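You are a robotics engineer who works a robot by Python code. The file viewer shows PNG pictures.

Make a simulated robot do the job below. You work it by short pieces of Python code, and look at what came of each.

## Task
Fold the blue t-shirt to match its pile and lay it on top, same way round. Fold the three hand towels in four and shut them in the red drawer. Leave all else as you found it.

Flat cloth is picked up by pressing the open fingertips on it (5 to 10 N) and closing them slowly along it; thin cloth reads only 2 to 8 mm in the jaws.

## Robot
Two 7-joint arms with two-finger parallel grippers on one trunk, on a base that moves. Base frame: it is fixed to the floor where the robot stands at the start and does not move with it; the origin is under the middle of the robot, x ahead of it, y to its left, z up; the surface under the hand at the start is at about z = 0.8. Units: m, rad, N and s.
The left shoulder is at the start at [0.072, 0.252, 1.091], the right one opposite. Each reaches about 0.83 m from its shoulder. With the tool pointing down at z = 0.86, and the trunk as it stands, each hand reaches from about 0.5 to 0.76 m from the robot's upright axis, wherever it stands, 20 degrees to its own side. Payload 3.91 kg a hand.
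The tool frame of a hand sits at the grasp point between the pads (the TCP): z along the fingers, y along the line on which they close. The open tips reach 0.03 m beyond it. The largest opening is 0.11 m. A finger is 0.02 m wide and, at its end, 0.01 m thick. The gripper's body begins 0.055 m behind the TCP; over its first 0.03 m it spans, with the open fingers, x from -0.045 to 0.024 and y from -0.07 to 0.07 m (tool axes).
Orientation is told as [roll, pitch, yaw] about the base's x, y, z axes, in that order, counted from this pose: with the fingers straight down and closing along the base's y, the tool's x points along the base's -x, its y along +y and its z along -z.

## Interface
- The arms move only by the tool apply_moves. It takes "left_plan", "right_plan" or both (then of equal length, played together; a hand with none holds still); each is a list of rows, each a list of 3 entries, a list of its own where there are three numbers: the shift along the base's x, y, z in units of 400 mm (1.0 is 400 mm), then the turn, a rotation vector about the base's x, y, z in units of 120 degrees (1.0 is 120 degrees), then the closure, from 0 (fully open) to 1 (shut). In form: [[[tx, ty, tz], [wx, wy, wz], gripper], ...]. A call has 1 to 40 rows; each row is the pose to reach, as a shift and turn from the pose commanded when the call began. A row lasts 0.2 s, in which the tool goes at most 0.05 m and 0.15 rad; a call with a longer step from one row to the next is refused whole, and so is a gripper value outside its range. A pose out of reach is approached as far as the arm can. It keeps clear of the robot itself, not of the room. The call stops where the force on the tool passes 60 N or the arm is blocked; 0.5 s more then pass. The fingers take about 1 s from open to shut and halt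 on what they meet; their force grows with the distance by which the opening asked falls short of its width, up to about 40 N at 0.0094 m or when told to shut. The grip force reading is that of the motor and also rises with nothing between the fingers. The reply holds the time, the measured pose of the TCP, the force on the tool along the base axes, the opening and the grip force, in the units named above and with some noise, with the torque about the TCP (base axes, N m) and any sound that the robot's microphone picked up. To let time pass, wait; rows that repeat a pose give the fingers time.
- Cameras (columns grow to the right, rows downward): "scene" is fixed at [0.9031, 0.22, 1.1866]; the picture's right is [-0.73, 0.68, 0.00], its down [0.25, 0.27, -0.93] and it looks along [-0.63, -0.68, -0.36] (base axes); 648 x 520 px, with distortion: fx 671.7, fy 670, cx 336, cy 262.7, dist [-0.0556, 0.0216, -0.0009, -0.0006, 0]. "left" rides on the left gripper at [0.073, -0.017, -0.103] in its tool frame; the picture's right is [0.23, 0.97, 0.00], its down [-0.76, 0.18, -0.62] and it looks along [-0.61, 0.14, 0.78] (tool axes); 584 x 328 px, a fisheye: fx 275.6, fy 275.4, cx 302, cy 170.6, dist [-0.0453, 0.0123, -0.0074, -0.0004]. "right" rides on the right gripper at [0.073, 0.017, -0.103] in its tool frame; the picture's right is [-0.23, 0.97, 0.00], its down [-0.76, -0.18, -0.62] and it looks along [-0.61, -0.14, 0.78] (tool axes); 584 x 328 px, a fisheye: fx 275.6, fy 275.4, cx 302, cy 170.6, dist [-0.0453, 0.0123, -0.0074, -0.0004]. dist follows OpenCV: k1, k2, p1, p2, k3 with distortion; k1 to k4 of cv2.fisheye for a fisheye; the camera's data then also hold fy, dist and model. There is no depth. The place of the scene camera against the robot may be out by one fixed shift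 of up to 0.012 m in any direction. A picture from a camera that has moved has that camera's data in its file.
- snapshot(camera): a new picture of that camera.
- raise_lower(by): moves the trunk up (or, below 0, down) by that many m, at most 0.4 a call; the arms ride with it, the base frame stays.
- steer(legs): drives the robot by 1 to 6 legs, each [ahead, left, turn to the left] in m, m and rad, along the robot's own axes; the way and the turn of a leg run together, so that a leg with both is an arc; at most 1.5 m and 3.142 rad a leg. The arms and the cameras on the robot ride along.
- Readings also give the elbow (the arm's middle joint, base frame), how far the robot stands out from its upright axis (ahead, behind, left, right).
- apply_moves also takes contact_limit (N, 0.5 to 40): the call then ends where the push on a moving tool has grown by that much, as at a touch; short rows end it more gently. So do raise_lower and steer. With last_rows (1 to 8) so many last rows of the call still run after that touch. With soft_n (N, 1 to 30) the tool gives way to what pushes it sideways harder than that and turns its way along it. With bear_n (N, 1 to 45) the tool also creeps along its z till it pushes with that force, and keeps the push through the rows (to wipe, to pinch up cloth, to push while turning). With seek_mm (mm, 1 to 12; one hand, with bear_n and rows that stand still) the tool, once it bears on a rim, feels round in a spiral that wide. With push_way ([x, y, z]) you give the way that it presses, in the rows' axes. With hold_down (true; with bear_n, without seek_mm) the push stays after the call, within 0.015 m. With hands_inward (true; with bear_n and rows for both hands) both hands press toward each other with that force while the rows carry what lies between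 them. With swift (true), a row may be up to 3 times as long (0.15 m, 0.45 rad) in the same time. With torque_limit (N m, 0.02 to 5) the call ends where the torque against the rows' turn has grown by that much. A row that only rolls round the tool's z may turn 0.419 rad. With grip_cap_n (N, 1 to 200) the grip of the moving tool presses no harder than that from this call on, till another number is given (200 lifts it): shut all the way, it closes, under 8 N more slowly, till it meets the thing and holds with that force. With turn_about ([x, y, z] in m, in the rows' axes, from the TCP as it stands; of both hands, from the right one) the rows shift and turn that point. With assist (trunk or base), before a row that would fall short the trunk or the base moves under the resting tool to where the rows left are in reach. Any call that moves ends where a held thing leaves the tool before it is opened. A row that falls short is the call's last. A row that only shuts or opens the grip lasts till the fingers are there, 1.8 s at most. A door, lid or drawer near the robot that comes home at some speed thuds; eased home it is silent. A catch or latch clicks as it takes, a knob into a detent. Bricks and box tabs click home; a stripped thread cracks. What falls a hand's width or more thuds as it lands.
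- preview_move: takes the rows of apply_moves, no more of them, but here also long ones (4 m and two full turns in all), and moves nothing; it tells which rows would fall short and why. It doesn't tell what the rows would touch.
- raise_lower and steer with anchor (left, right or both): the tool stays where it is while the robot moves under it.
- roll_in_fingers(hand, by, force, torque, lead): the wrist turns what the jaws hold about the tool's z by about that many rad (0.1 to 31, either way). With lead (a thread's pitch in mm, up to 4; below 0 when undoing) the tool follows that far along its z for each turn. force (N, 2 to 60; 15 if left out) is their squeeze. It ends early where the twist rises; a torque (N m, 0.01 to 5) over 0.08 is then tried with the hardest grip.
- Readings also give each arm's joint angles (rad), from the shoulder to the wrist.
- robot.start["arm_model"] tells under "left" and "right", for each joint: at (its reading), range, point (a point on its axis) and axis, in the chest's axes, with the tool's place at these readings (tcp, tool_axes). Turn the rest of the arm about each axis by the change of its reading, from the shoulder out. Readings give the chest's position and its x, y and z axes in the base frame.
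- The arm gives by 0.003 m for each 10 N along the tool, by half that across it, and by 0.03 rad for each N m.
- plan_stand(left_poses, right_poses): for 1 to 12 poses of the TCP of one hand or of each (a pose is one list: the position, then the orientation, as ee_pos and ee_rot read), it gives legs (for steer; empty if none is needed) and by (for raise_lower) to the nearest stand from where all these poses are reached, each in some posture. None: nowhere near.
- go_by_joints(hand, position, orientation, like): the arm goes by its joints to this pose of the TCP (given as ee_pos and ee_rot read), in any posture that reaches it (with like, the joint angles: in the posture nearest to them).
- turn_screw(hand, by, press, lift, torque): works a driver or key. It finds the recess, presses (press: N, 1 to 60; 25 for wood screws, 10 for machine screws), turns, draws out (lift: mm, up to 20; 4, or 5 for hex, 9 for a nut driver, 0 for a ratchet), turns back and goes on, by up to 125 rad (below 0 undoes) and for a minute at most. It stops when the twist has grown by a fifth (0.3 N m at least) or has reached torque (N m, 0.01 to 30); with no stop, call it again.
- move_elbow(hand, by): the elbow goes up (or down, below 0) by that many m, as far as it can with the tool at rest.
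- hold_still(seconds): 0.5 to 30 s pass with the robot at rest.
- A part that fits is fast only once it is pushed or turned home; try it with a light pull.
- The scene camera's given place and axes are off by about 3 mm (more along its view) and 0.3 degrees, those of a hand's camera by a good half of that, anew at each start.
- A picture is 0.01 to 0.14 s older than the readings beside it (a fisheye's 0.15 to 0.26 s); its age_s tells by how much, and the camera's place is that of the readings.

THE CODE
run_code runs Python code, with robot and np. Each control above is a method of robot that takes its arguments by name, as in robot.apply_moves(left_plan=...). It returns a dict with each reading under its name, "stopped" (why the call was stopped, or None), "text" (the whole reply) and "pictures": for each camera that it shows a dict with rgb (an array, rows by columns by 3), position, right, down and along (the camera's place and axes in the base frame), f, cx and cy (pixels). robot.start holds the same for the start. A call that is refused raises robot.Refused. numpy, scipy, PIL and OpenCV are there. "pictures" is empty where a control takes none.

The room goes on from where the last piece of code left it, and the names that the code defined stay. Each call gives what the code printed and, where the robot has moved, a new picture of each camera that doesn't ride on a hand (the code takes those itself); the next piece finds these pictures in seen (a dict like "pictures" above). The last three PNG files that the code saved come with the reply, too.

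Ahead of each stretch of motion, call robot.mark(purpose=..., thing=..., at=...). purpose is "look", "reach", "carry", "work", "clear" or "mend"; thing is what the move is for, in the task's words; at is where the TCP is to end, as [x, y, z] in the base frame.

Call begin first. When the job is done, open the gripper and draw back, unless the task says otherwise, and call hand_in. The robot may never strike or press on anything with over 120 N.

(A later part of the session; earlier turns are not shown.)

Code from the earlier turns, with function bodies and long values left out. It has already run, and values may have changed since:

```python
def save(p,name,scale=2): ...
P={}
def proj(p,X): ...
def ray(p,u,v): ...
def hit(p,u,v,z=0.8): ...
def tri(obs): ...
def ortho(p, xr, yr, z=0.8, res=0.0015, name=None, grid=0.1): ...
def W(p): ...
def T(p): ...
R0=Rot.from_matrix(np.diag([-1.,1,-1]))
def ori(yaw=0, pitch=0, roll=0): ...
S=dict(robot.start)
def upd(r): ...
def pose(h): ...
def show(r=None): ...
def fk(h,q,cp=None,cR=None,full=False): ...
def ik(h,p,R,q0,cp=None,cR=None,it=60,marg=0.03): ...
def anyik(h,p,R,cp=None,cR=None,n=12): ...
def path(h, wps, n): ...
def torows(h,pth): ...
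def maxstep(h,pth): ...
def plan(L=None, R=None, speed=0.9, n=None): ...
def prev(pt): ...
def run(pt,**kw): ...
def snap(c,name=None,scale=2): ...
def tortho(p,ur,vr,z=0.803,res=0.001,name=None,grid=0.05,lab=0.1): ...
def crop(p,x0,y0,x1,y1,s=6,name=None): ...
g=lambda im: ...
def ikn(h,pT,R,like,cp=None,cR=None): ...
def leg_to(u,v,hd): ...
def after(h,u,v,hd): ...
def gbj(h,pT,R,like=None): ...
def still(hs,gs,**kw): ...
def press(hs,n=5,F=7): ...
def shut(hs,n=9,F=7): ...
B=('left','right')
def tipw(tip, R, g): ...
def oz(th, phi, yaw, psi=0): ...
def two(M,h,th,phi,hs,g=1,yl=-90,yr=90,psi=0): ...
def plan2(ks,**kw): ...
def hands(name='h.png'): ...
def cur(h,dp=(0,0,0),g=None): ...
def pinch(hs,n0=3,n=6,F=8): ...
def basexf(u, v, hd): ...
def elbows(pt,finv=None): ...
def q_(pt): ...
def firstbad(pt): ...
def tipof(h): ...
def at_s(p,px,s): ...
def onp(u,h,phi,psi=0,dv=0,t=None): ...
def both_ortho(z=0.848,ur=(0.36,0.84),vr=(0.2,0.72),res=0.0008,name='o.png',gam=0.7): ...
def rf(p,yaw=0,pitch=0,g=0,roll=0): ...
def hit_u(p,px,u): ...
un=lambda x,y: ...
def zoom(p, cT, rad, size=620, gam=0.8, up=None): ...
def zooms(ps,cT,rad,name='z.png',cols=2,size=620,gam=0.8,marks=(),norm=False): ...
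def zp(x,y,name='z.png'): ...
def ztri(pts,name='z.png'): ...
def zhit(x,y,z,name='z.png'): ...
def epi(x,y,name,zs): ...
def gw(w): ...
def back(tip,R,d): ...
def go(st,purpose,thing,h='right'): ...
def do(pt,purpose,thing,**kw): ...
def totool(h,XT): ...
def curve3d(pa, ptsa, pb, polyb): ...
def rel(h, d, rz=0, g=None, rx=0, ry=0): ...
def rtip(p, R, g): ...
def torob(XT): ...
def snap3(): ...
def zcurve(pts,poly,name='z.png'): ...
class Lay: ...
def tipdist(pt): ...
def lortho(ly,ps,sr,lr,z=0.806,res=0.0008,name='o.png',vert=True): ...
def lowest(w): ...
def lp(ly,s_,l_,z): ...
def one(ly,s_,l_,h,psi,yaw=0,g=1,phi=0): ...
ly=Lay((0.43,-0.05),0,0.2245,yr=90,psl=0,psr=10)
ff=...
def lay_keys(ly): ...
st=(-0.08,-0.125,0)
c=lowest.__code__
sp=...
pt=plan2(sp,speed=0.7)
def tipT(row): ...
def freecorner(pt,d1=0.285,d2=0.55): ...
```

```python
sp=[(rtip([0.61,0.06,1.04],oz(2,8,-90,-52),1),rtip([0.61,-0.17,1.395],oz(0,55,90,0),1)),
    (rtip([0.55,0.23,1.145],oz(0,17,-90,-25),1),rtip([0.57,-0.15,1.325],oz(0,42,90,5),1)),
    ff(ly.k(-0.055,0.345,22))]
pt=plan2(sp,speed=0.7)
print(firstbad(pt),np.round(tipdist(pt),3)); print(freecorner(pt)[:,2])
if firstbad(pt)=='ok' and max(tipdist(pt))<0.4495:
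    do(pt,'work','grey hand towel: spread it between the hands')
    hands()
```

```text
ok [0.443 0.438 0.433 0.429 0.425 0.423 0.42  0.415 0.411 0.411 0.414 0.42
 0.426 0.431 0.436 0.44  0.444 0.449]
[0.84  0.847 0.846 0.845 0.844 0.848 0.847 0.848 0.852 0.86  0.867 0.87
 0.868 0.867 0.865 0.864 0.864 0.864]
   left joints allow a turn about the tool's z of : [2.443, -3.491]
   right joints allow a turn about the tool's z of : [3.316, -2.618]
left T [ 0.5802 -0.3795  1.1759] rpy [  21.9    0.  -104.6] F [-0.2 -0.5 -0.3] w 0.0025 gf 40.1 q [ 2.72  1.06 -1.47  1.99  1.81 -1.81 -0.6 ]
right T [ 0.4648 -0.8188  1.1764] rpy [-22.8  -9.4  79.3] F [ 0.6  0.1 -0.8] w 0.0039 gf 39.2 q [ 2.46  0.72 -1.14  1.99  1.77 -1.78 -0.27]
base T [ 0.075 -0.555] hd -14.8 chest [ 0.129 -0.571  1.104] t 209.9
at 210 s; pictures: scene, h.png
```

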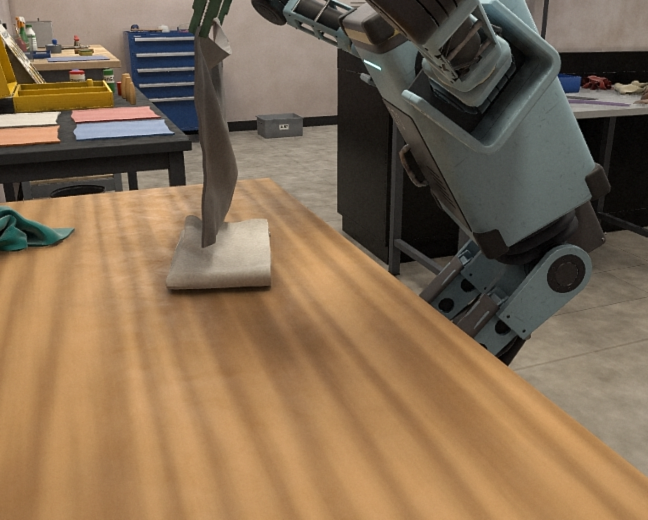

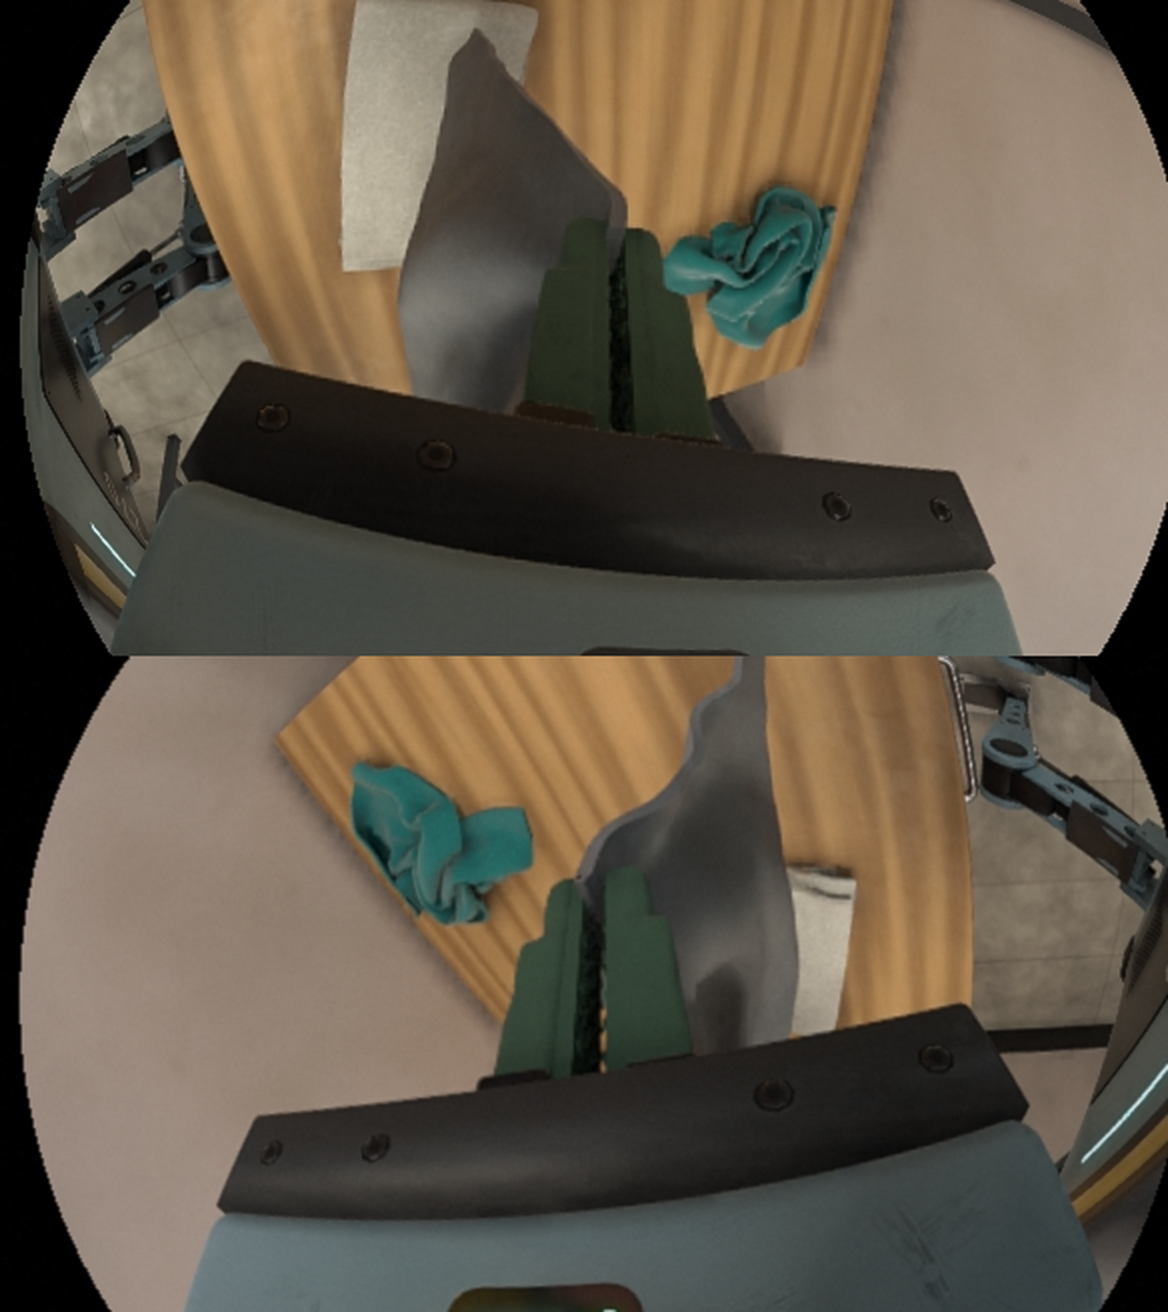

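```python
import time
time.sleep(1.0)
snap3()
PH1=P['right']; PT1=P['left']
crop(P['scene'],150,0,330,300,4,'c1.png')
crop(P['right'],430,0,530,110,8,'c2.png')
print(T(PH1['position']))
```

```text
[ 0.39461294 -0.89126802  1.2521    ]
at 213 s; pictures: c1.png, c2.png
```

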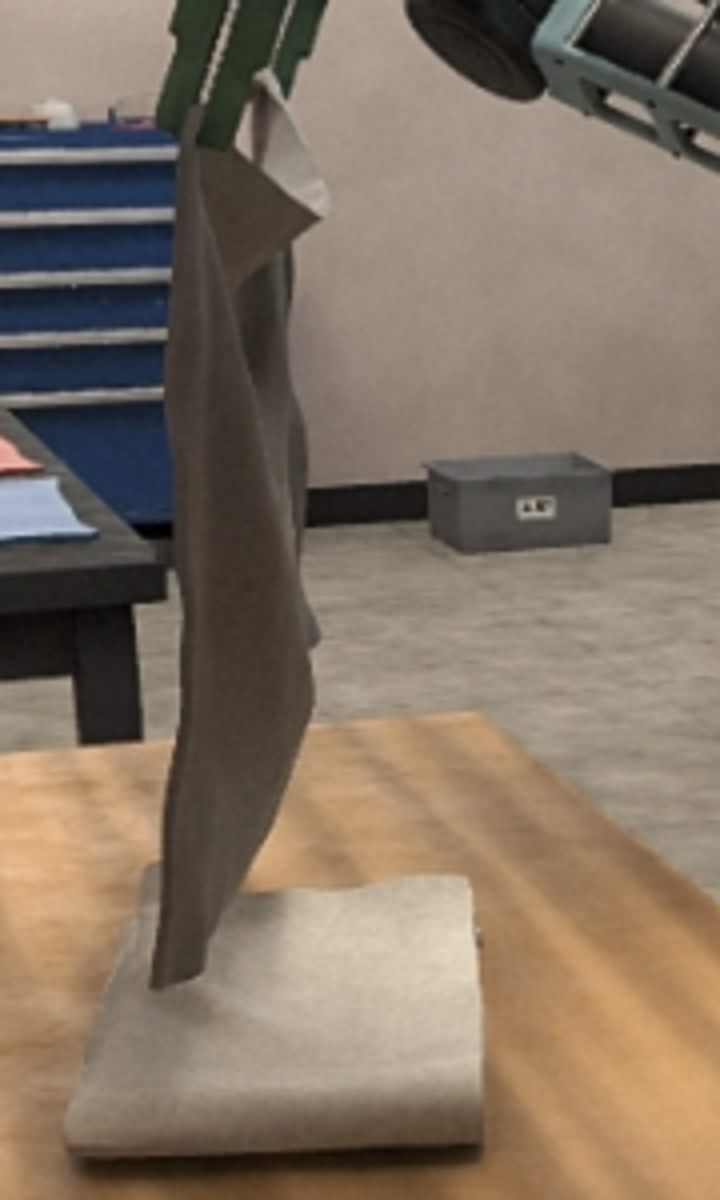

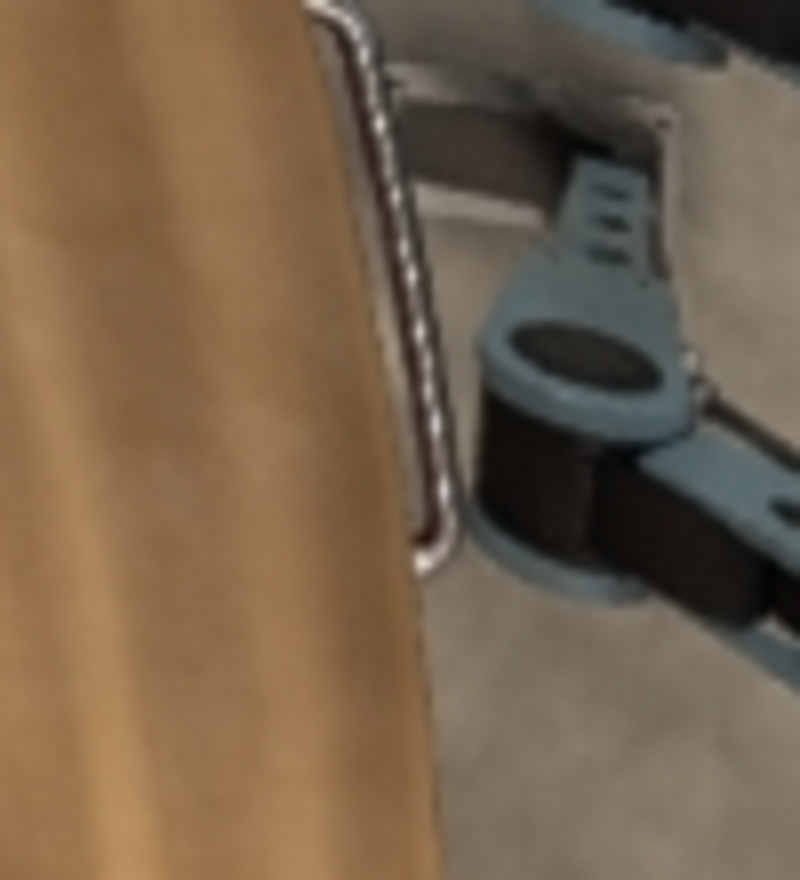

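```python
for z in (0.66,0.70,0.74):
    print(z,T(hit(PH1,430+345/8,5/8,z)),T(hit(PH1,430+445/8,555/8,z)))
go(st,'carry','grey hand towel: to the free middle of the table')
for h in B: print(h,tipof(h),ly.loc(tipof(h)))
hands()
```

```text
0.66 [ 0.30428832 -0.72270099  0.66      ] [ 0.30406969 -0.55127089  0.66      ]
0.7 [ 0.3103903  -0.73408873  0.7       ] [ 0.31018645 -0.57423979  0.7       ]
0.74 [ 0.31649228 -0.74547647  0.74      ] [ 0.3163032  -0.59720869  0.74      ]
left T [0.3577 0.1829 1.176 ] rpy [ 22.3   0.  -89.5] F [-0.3 -0.2 -0.5] w 0.0023 gf 39.7 q [ 2.72  1.06 -1.46  2.    1.81 -1.8  -0.61]
right T [ 0.3619 -0.2707  1.1763] rpy [-22.4  -9.5  94.3] F [ 0.4  0.1 -1. ] w 0.0039 gf 40.3 q [ 2.46  0.72 -1.14  1.99  1.77 -1.78 -0.26]
base T [-0.082 -0.123] hd 0.6 chest [-0.028 -0.122  1.104] t 217.7
left [0.36905199 0.18302972 1.14824134] [-0.0609  0.233 ]
right [ 0.37294227 -0.26528728  1.14894542] [-0.0571 -0.2153]
at 218 s; pictures: scene, h.png
```

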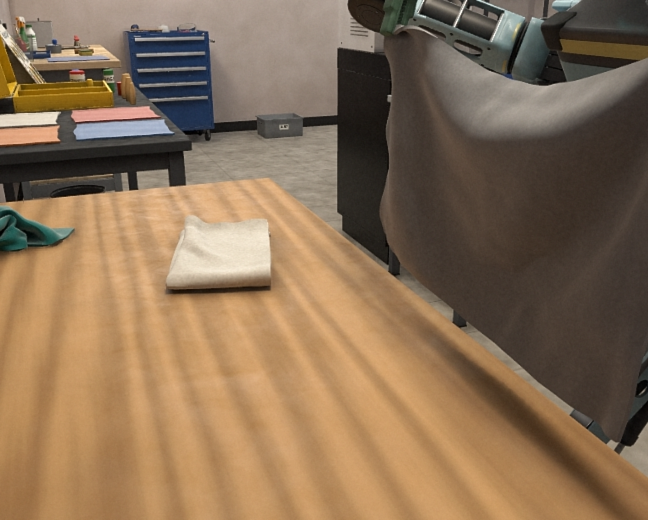

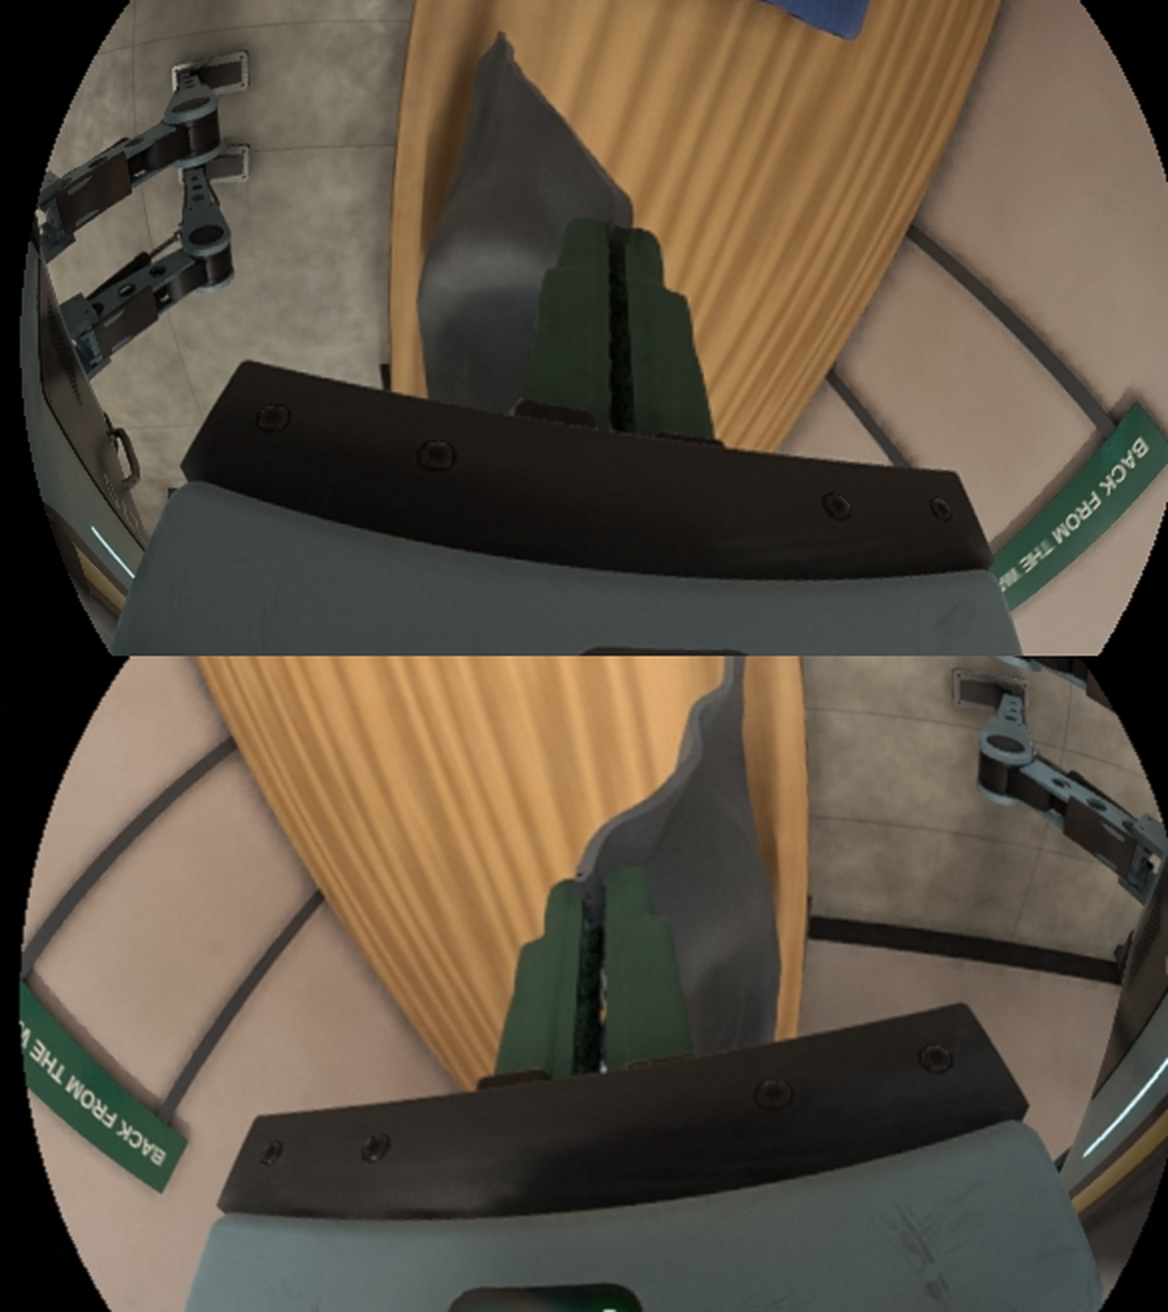

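```python
time.sleep(1.5)
snap3()
p=P['scene']
crop(p,360,0,648,460,3,'c1.png')
for px in [(405,28),(450,52),(500,76),(545,85),(600,76),(645,60),(384,225),(402,267),(500,345),(610,440),(628,420)]:
    print(px,np.round(T(hit_u(p,px,0.368)) if True else 0,3), np.round(hit_u(p,px,0.368),3))
```

```text
(405, 28) [ 0.428 -0.09   1.16 ] [ 0.368 -0.237  1.16 ]
(450, 52) [0.39  0.01  1.138] [ 0.368 -0.13   1.138]
(500, 76) [0.356 0.1   1.122] [ 0.368 -0.034  1.122]
(545, 85) [0.332 0.163 1.12 ] [0.368 0.034 1.12 ]
(600, 76) [0.308 0.225 1.134] [0.368 0.1   1.134]
(645, 60) [0.292 0.266 1.15 ] [0.368 0.144 1.15 ]
(384, 225) [ 0.444 -0.131  0.895] [ 0.368 -0.281  0.895]
(402, 267) [ 0.423 -0.077  0.853] [ 0.368 -0.223  0.853]
(500, 345) [0.341 0.138 0.847] [0.368 0.007 0.847]
(610, 440) [0.282 0.293 0.837] [0.368 0.173 0.837]
(628, 420) [0.277 0.306 0.866] [0.368 0.187 0.866]
at 219 s; pictures: c1.png
```

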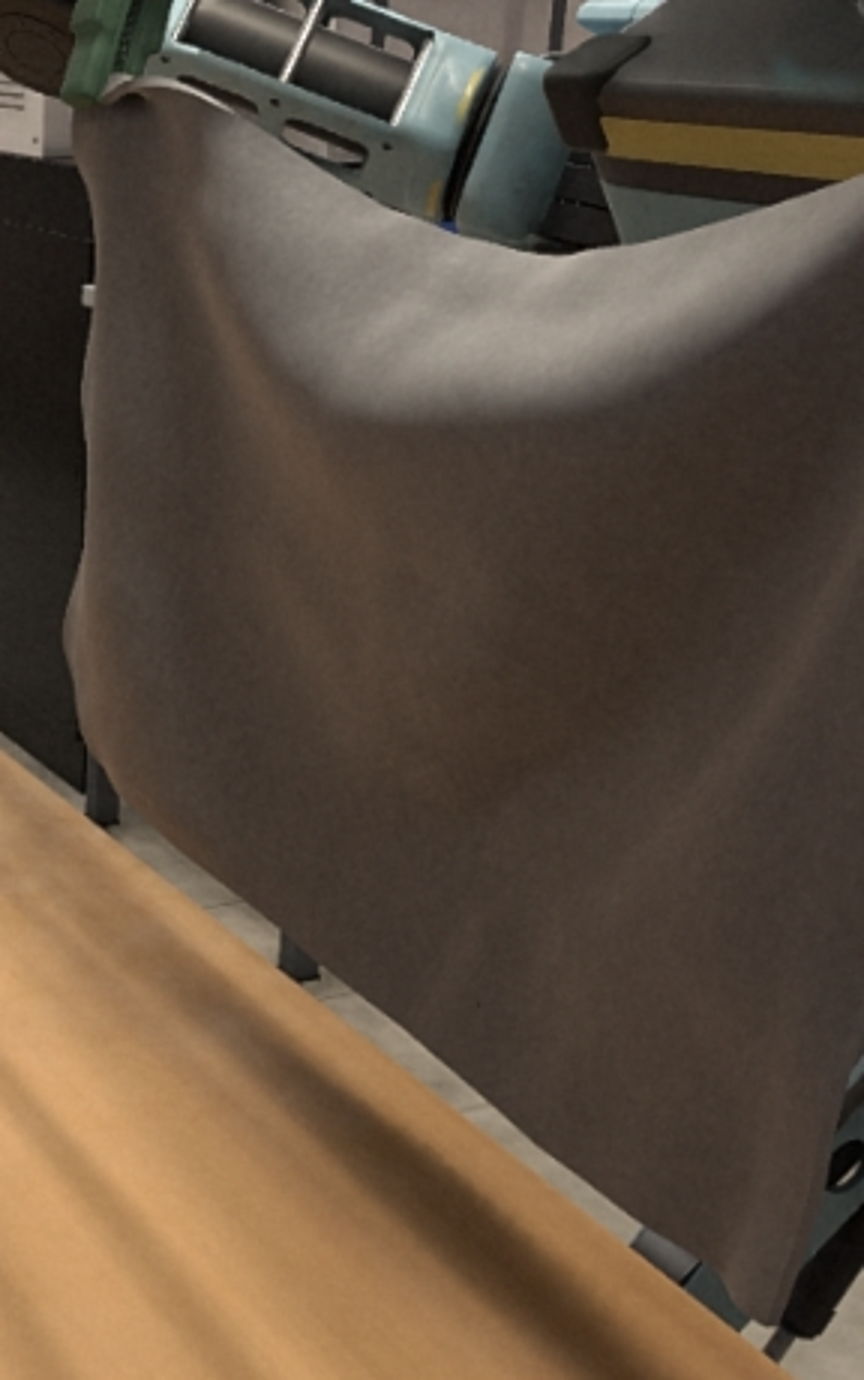

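```python
ly=Lay((0.43,-0.045),0,0.231,yr=90,psl=0,psr=10)
ks=[ly.k(-0.055,0.28,22),ly.k(0,0.24,24),ly.k(0.08,0.20,28),ly.k(0.145,0.15,30)]
pt=plan2(ks,speed=0.5)
print(firstbad(pt),np.round(tipdist(pt),3))
do(pt,'work','grey hand towel: lay its lower half on the table')
time.sleep(0.6)
snap3(); hands()
lortho(ly,[P['scene']],(-0.12,0.22),(-0.32,0.32),z=0.806,name='o.png')
```

```text
ok [0.452 0.457 0.463 0.464 0.463 0.462 0.462 0.462 0.462 0.462 0.462 0.462
 0.462]
   left joints allow a turn about the tool's z of : [2.269, -3.84]
   right joints allow a turn about the tool's z of : [4.712, -2.443]
left T [0.56   0.1862 0.9805] rpy [ 29.8  -0.2 -89.9] F [-0.7 -0.4 -0.3] w 0.0023 gf 39.8 q [ 2.27  0.87 -1.66  1.62  1.32 -1.22 -0.78]
right T [ 0.5594 -0.2816  0.9795] rpy [-30.5  -8.7  94.8] F [ 0.4  0.1 -0.8] w 0.0039 gf 39.8 q [ 2.06  0.66 -1.38  1.64  1.22 -1.3  -0.61]
base T [-0.082 -0.123] hd 0.6 chest [-0.028 -0.121  1.104] t 222.9
at 224 s; pictures: scene, h.png, o.png
```

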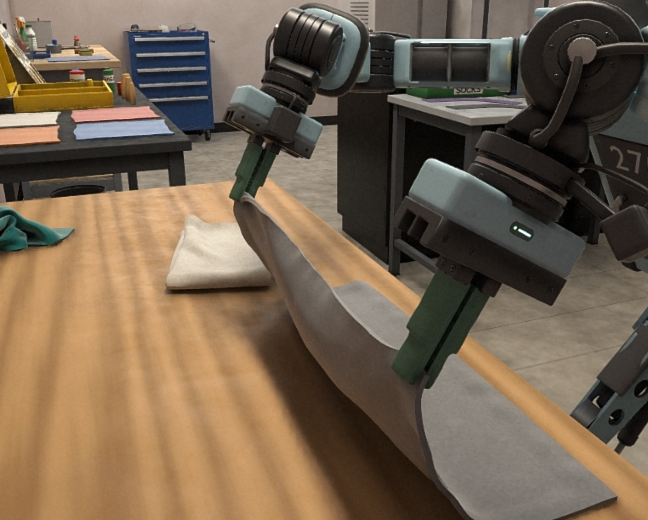

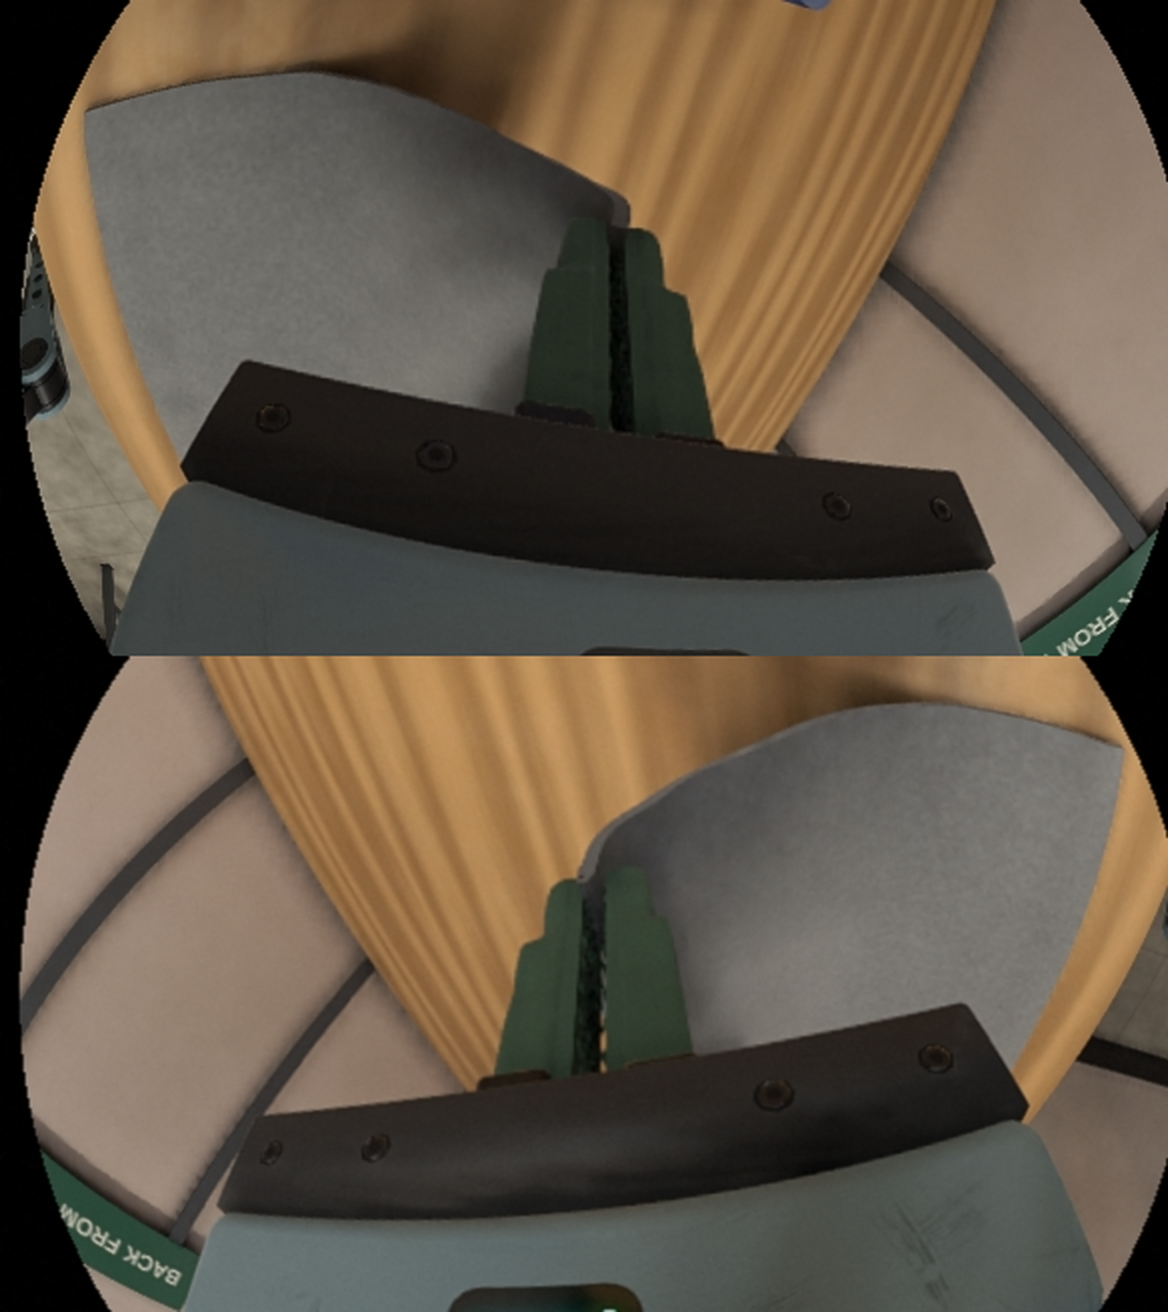

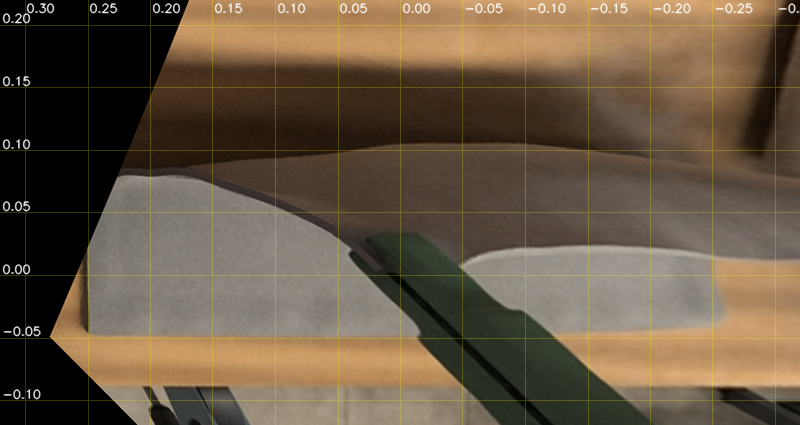

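```python
lortho(ly,[P['left'],P['right']],(-0.12,0.16),(-0.32,0.32),z=0.806,name='o.png')
a=hit(P['left'],86/2,110/2,0.806); b=hit(P['right'],1121/2,(747-656)/2,0.806)
print(ly.loc(T(a)),ly.loc(T(b)))
print(ly.loc(T(hit(P['scene'],617,497,0.806))))
```

```text
[-0.0448  0.2471] [-0.0394 -0.251 ]
[-0.0456  0.2505]
at 224 s; pictures: o.png
```

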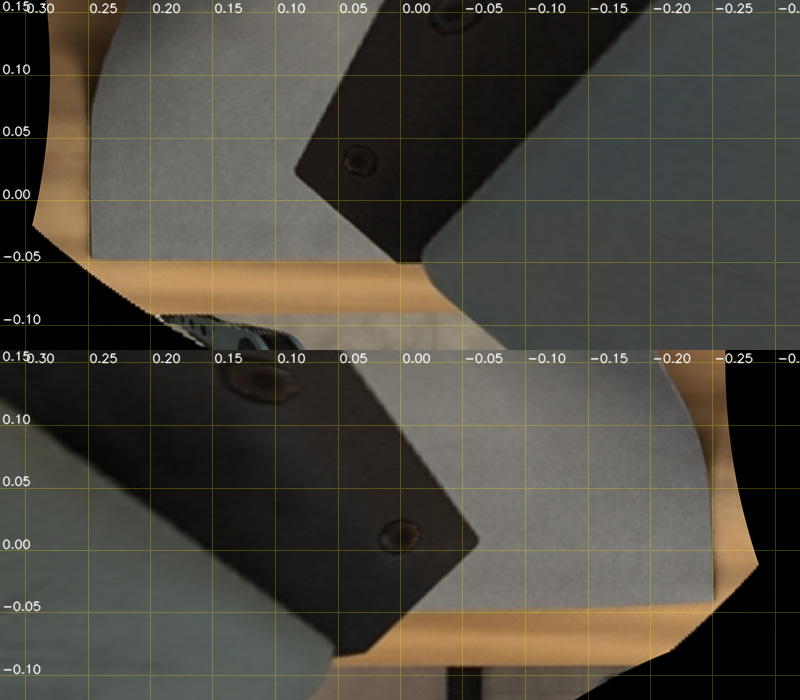

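```python
ks=[ly.k(0.10,0.125,30),ly.k(0.035,0.08,30),ly.k((-0.010,-0.005),0.04,30),ly.k((-0.023,-0.016),0.02,30)]
pt=plan2(ks,speed=0.5)
print(firstbad(pt),np.round(tipdist(pt),3), [lowest(k) for k in ks[-1]])
do(pt,'work','grey hand towel: first fold, edge onto edge')
time.sleep(0.5)
snap3(); hands()
lortho(ly,[P['left'],P['right'],P['scene']],(-0.10,0.16),(-0.32,0.32),z=0.808,name='o.png')
```

```text
ok [0.462 0.462 0.462 0.462 0.462 0.462 0.462 0.462 0.462] [0.862, 0.857]
   left joints allow a turn about the tool's z of : [2.793, -3.491]
   right joints allow a turn about the tool's z of : [4.538, -3.491]
left T [0.3914 0.1857 0.8501] rpy [ 30.3   0.1 -90. ] F [-0.3 -0.2 -0.1] w 0.0023 gf 39.6 q [ 2.06  1.22 -1.81  2.28  0.87 -1.15 -0.34]
right T [ 0.3997 -0.2812  0.8494] rpy [-30.4  -8.6  95.2] F [ 0.4  0.3 -0.3] w 0.0039 gf 39.9 q [ 1.79  0.88 -1.51  2.25  0.82 -1.28 -0.17]
base T [-0.082 -0.123] hd 0.6 chest [-0.028 -0.121  1.104] t 226.4
at 226 s; pictures: scene, h.png, o.png
```

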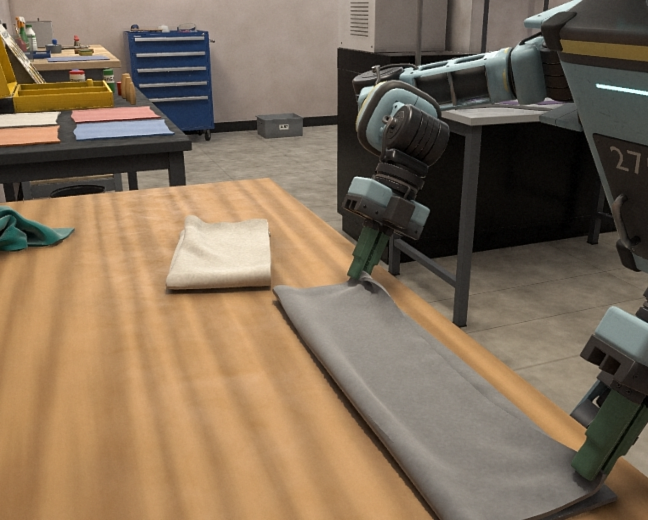

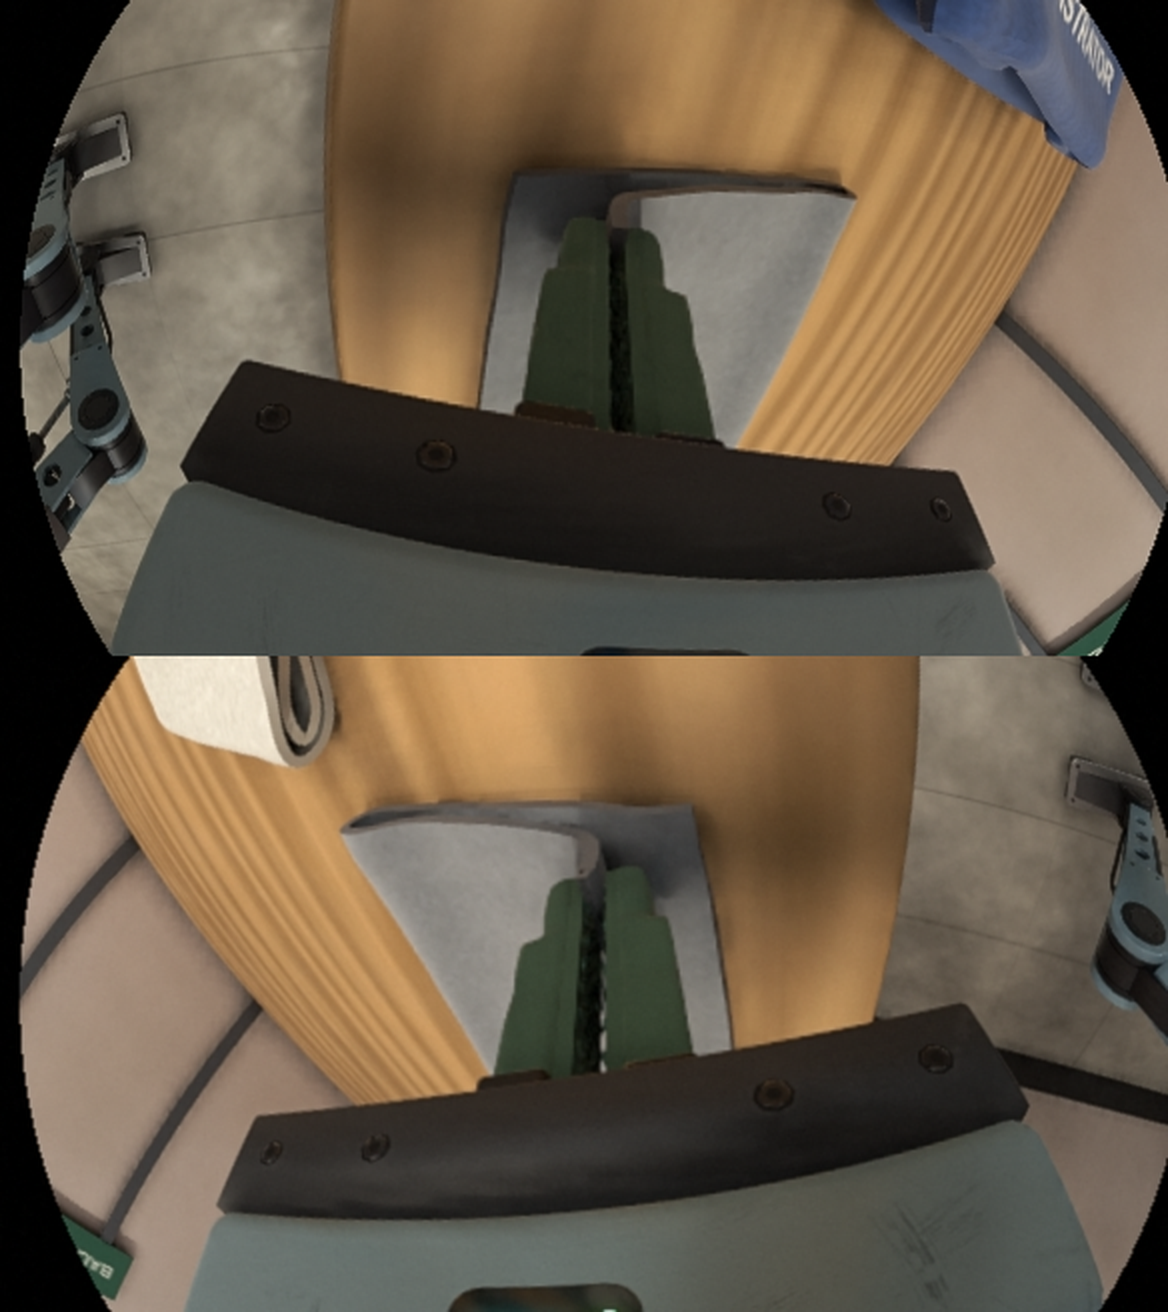

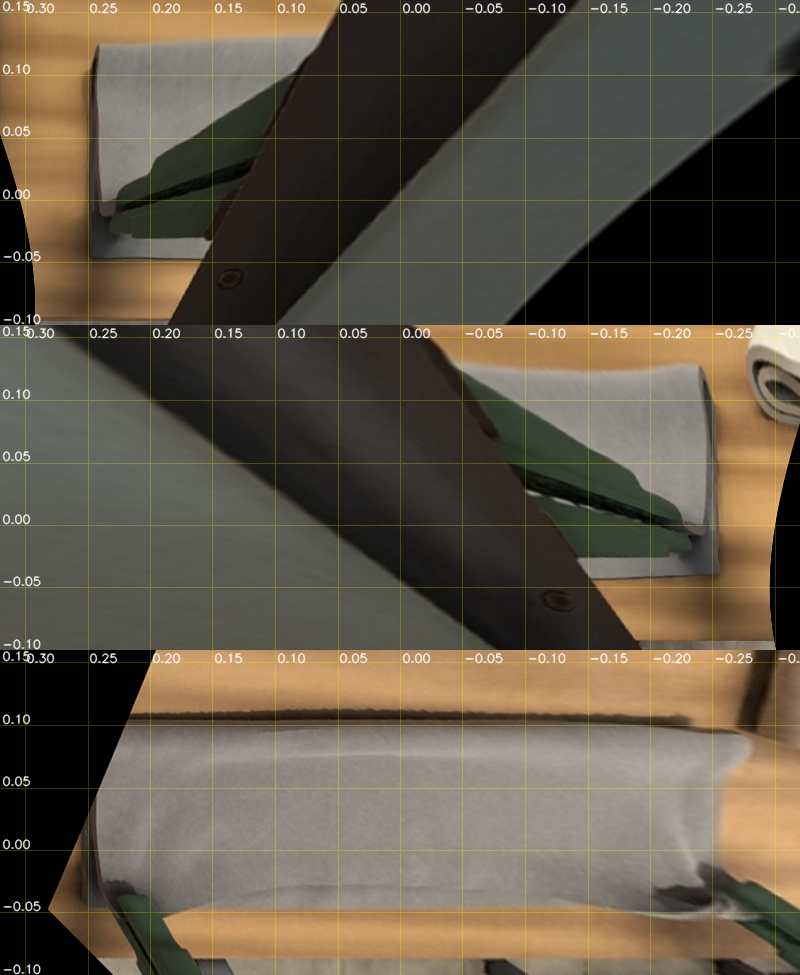

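```python
p=P['scene']
crop(p,330,240,648,520,4,'c1.png')
lortho(ly,[p],(-0.10,0.16),(-0.32,0.32),z=0.811,res=0.0005,name='o.png')
```

```text
at 226 s; pictures: c1.png, o.png
```

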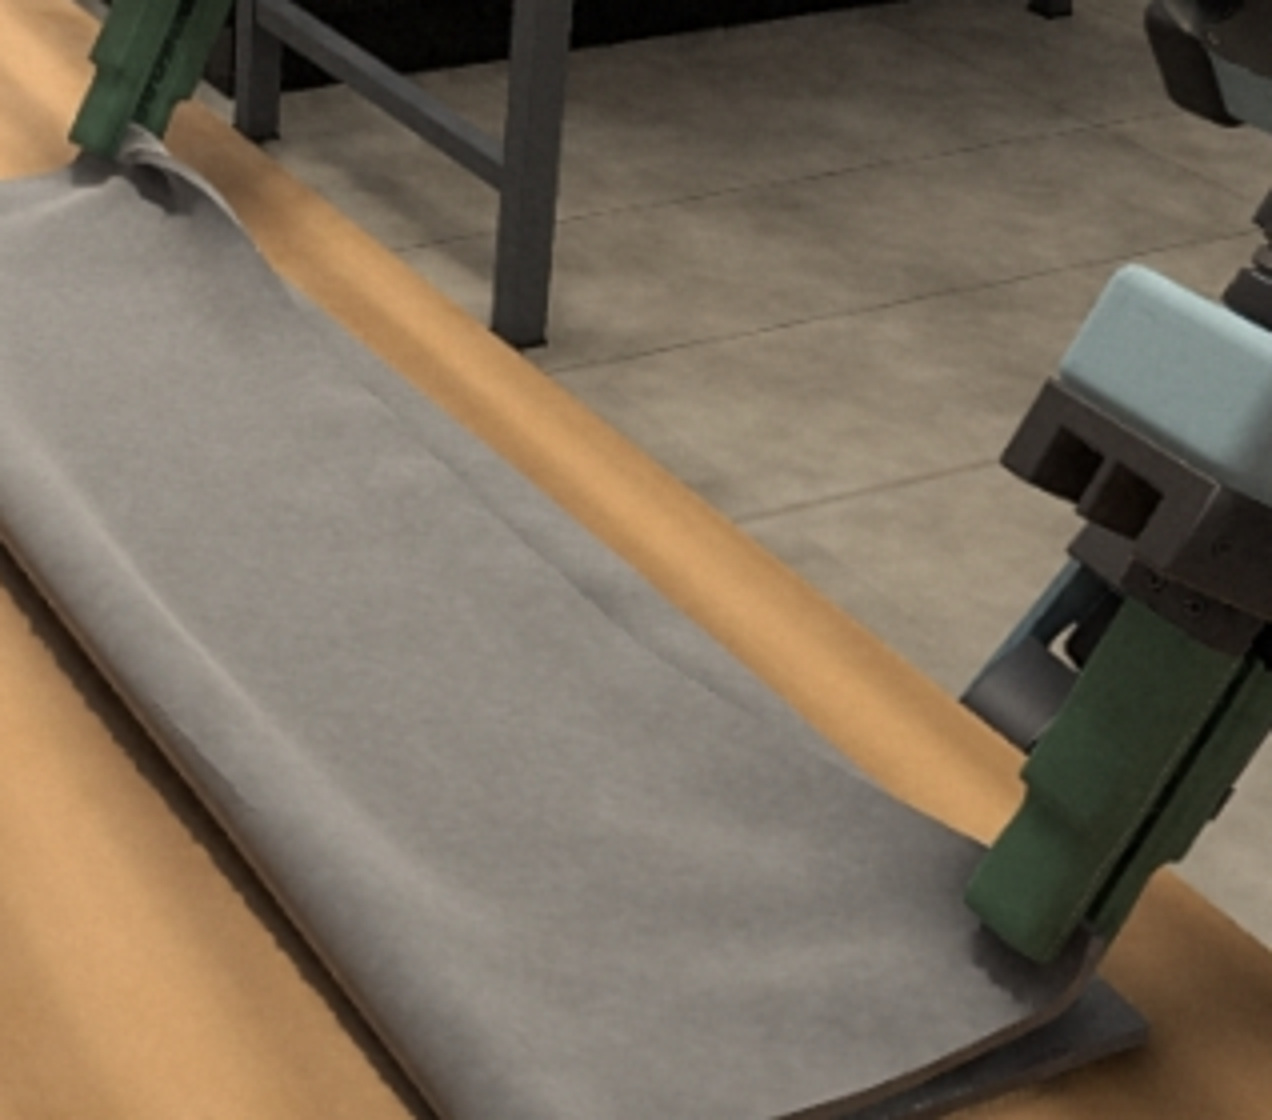

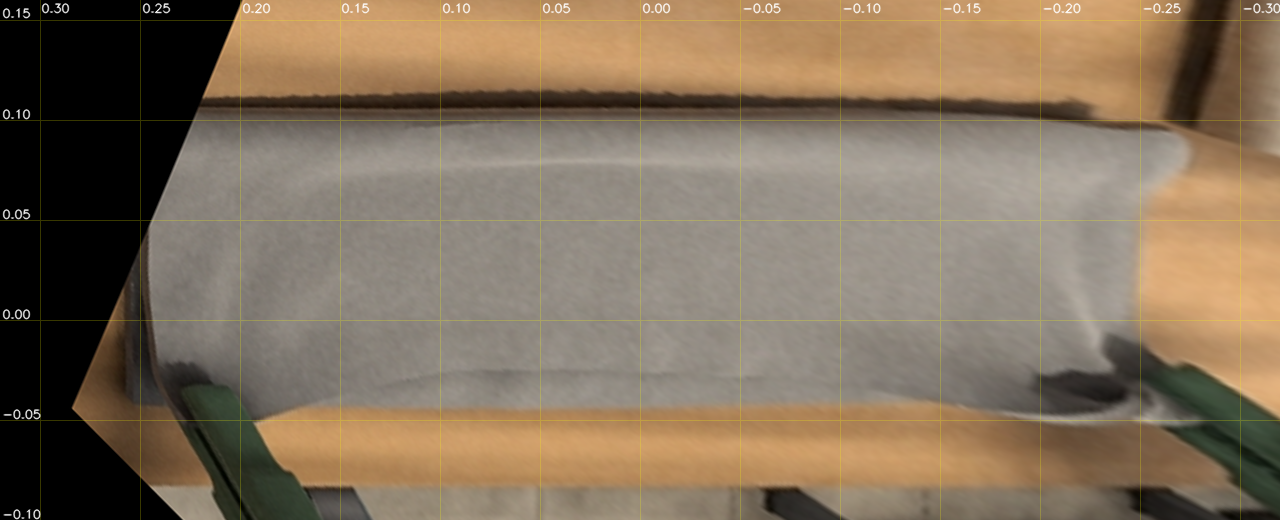

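```python
k1=ly.k((-0.032,-0.026),0.017,31)
pt=plan2([k1],n=[2])
print(firstbad(pt))
do(pt,'work','grey hand towel: first fold, edge onto edge')
robot.mark(purpose='clear',thing='grey hand towel',at=list(S['left_ee_pos']))
still(B,{h:[gw(0.028),gw(0.028)] for h in B})
g=gw(0.028)
ks=[ly.k((-0.052,-0.046),0.04,28,g),ly.k((-0.04,-0.04),0.09,18,g)]
pt=plan2(ks,speed=0.6); print(firstbad(pt))
do(pt,'clear','grey hand towel')
time.sleep(0.8)
snap3(); hands()
lortho(ly,[P['left'],P['right'],P['scene']],(-0.10,0.16),(-0.32,0.32),z=0.810,name='o.png')
```

```text
ok
   left joints allow a turn about the tool's z of : [2.967, -3.491]
   right joints allow a turn about the tool's z of : [4.538, -3.491]
left T [0.3829 0.1861 0.8463] rpy [ 30.7  -0.  -90.1] F [-0.3 -0.3 -0.2] w 0.0023 gf 39.9 q [ 2.04  1.24 -1.81  2.3   0.84 -1.15 -0.32]
right T [ 0.3894 -0.2815  0.8469] rpy [-31.1  -8.8  95.1] F [ 0.6 -0.1 -0.4] w 0.0039 gf 39.8 q [ 1.78  0.9  -1.52  2.29  0.78 -1.29 -0.14]
base T [-0.082 -0.123] hd 0.6 chest [-0.029 -0.121  1.104] t 227.2
   left_mean force : [-0.48, -0.08, -0.14]
   right_mean force : [0.36, -0.37, -0.53]
   left joints allow a turn about the tool's z of : [2.967, -3.491]
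   right joints allow a turn about the tool's z of : [4.538, -3.491]
left T [0.383  0.1861 0.8463] rpy [ 30.7  -0.  -90.1] F [-0.4 -0.3  0. ] w 0.0283 gf 0.1 q [ 2.04  1.24 -1.81  2.3   0.84 -1.15 -0.32]
right T [ 0.3896 -0.2815  0.8466] rpy [-31.1  -8.8  95.1] F [ 0.4 -0.3 -0.6] w 0.0278 gf 0.1 q [ 1.78  0.9  -1.52  2.29  0.78 -1.29 -0.14]
base T [-0.082 -0.123] hd 0.6 chest [-0.028 -0.121  1.104] t 227.9
ok
   left joints allow a turn about the tool's z of : [2.443, -3.491]
   right joints allow a turn about the tool's z of : [3.316, -2.793]
left T [0.3805 0.186  0.9234] rpy [ 18.3   0.2 -90. ] F [-0.5 -0.2  0. ] w 0.0283 gf 0.1 q [ 2.27  1.19 -1.73  2.22  1.34 -1.37 -0.52]
right T [ 0.3797 -0.2816  0.9217] rpy [-18.7  -9.2  93.2] F [ 0.3 -0.1 -0.3] w 0.0278 gf 0.0 q [ 1.97  0.87 -1.4   2.23  1.27 -1.44 -0.23]
base T [-0.082 -0.123] hd 0.6 chest [-0.029 -0.121  1.104] t 229.1
at 229 s; pictures: scene, h.png, o.png
```

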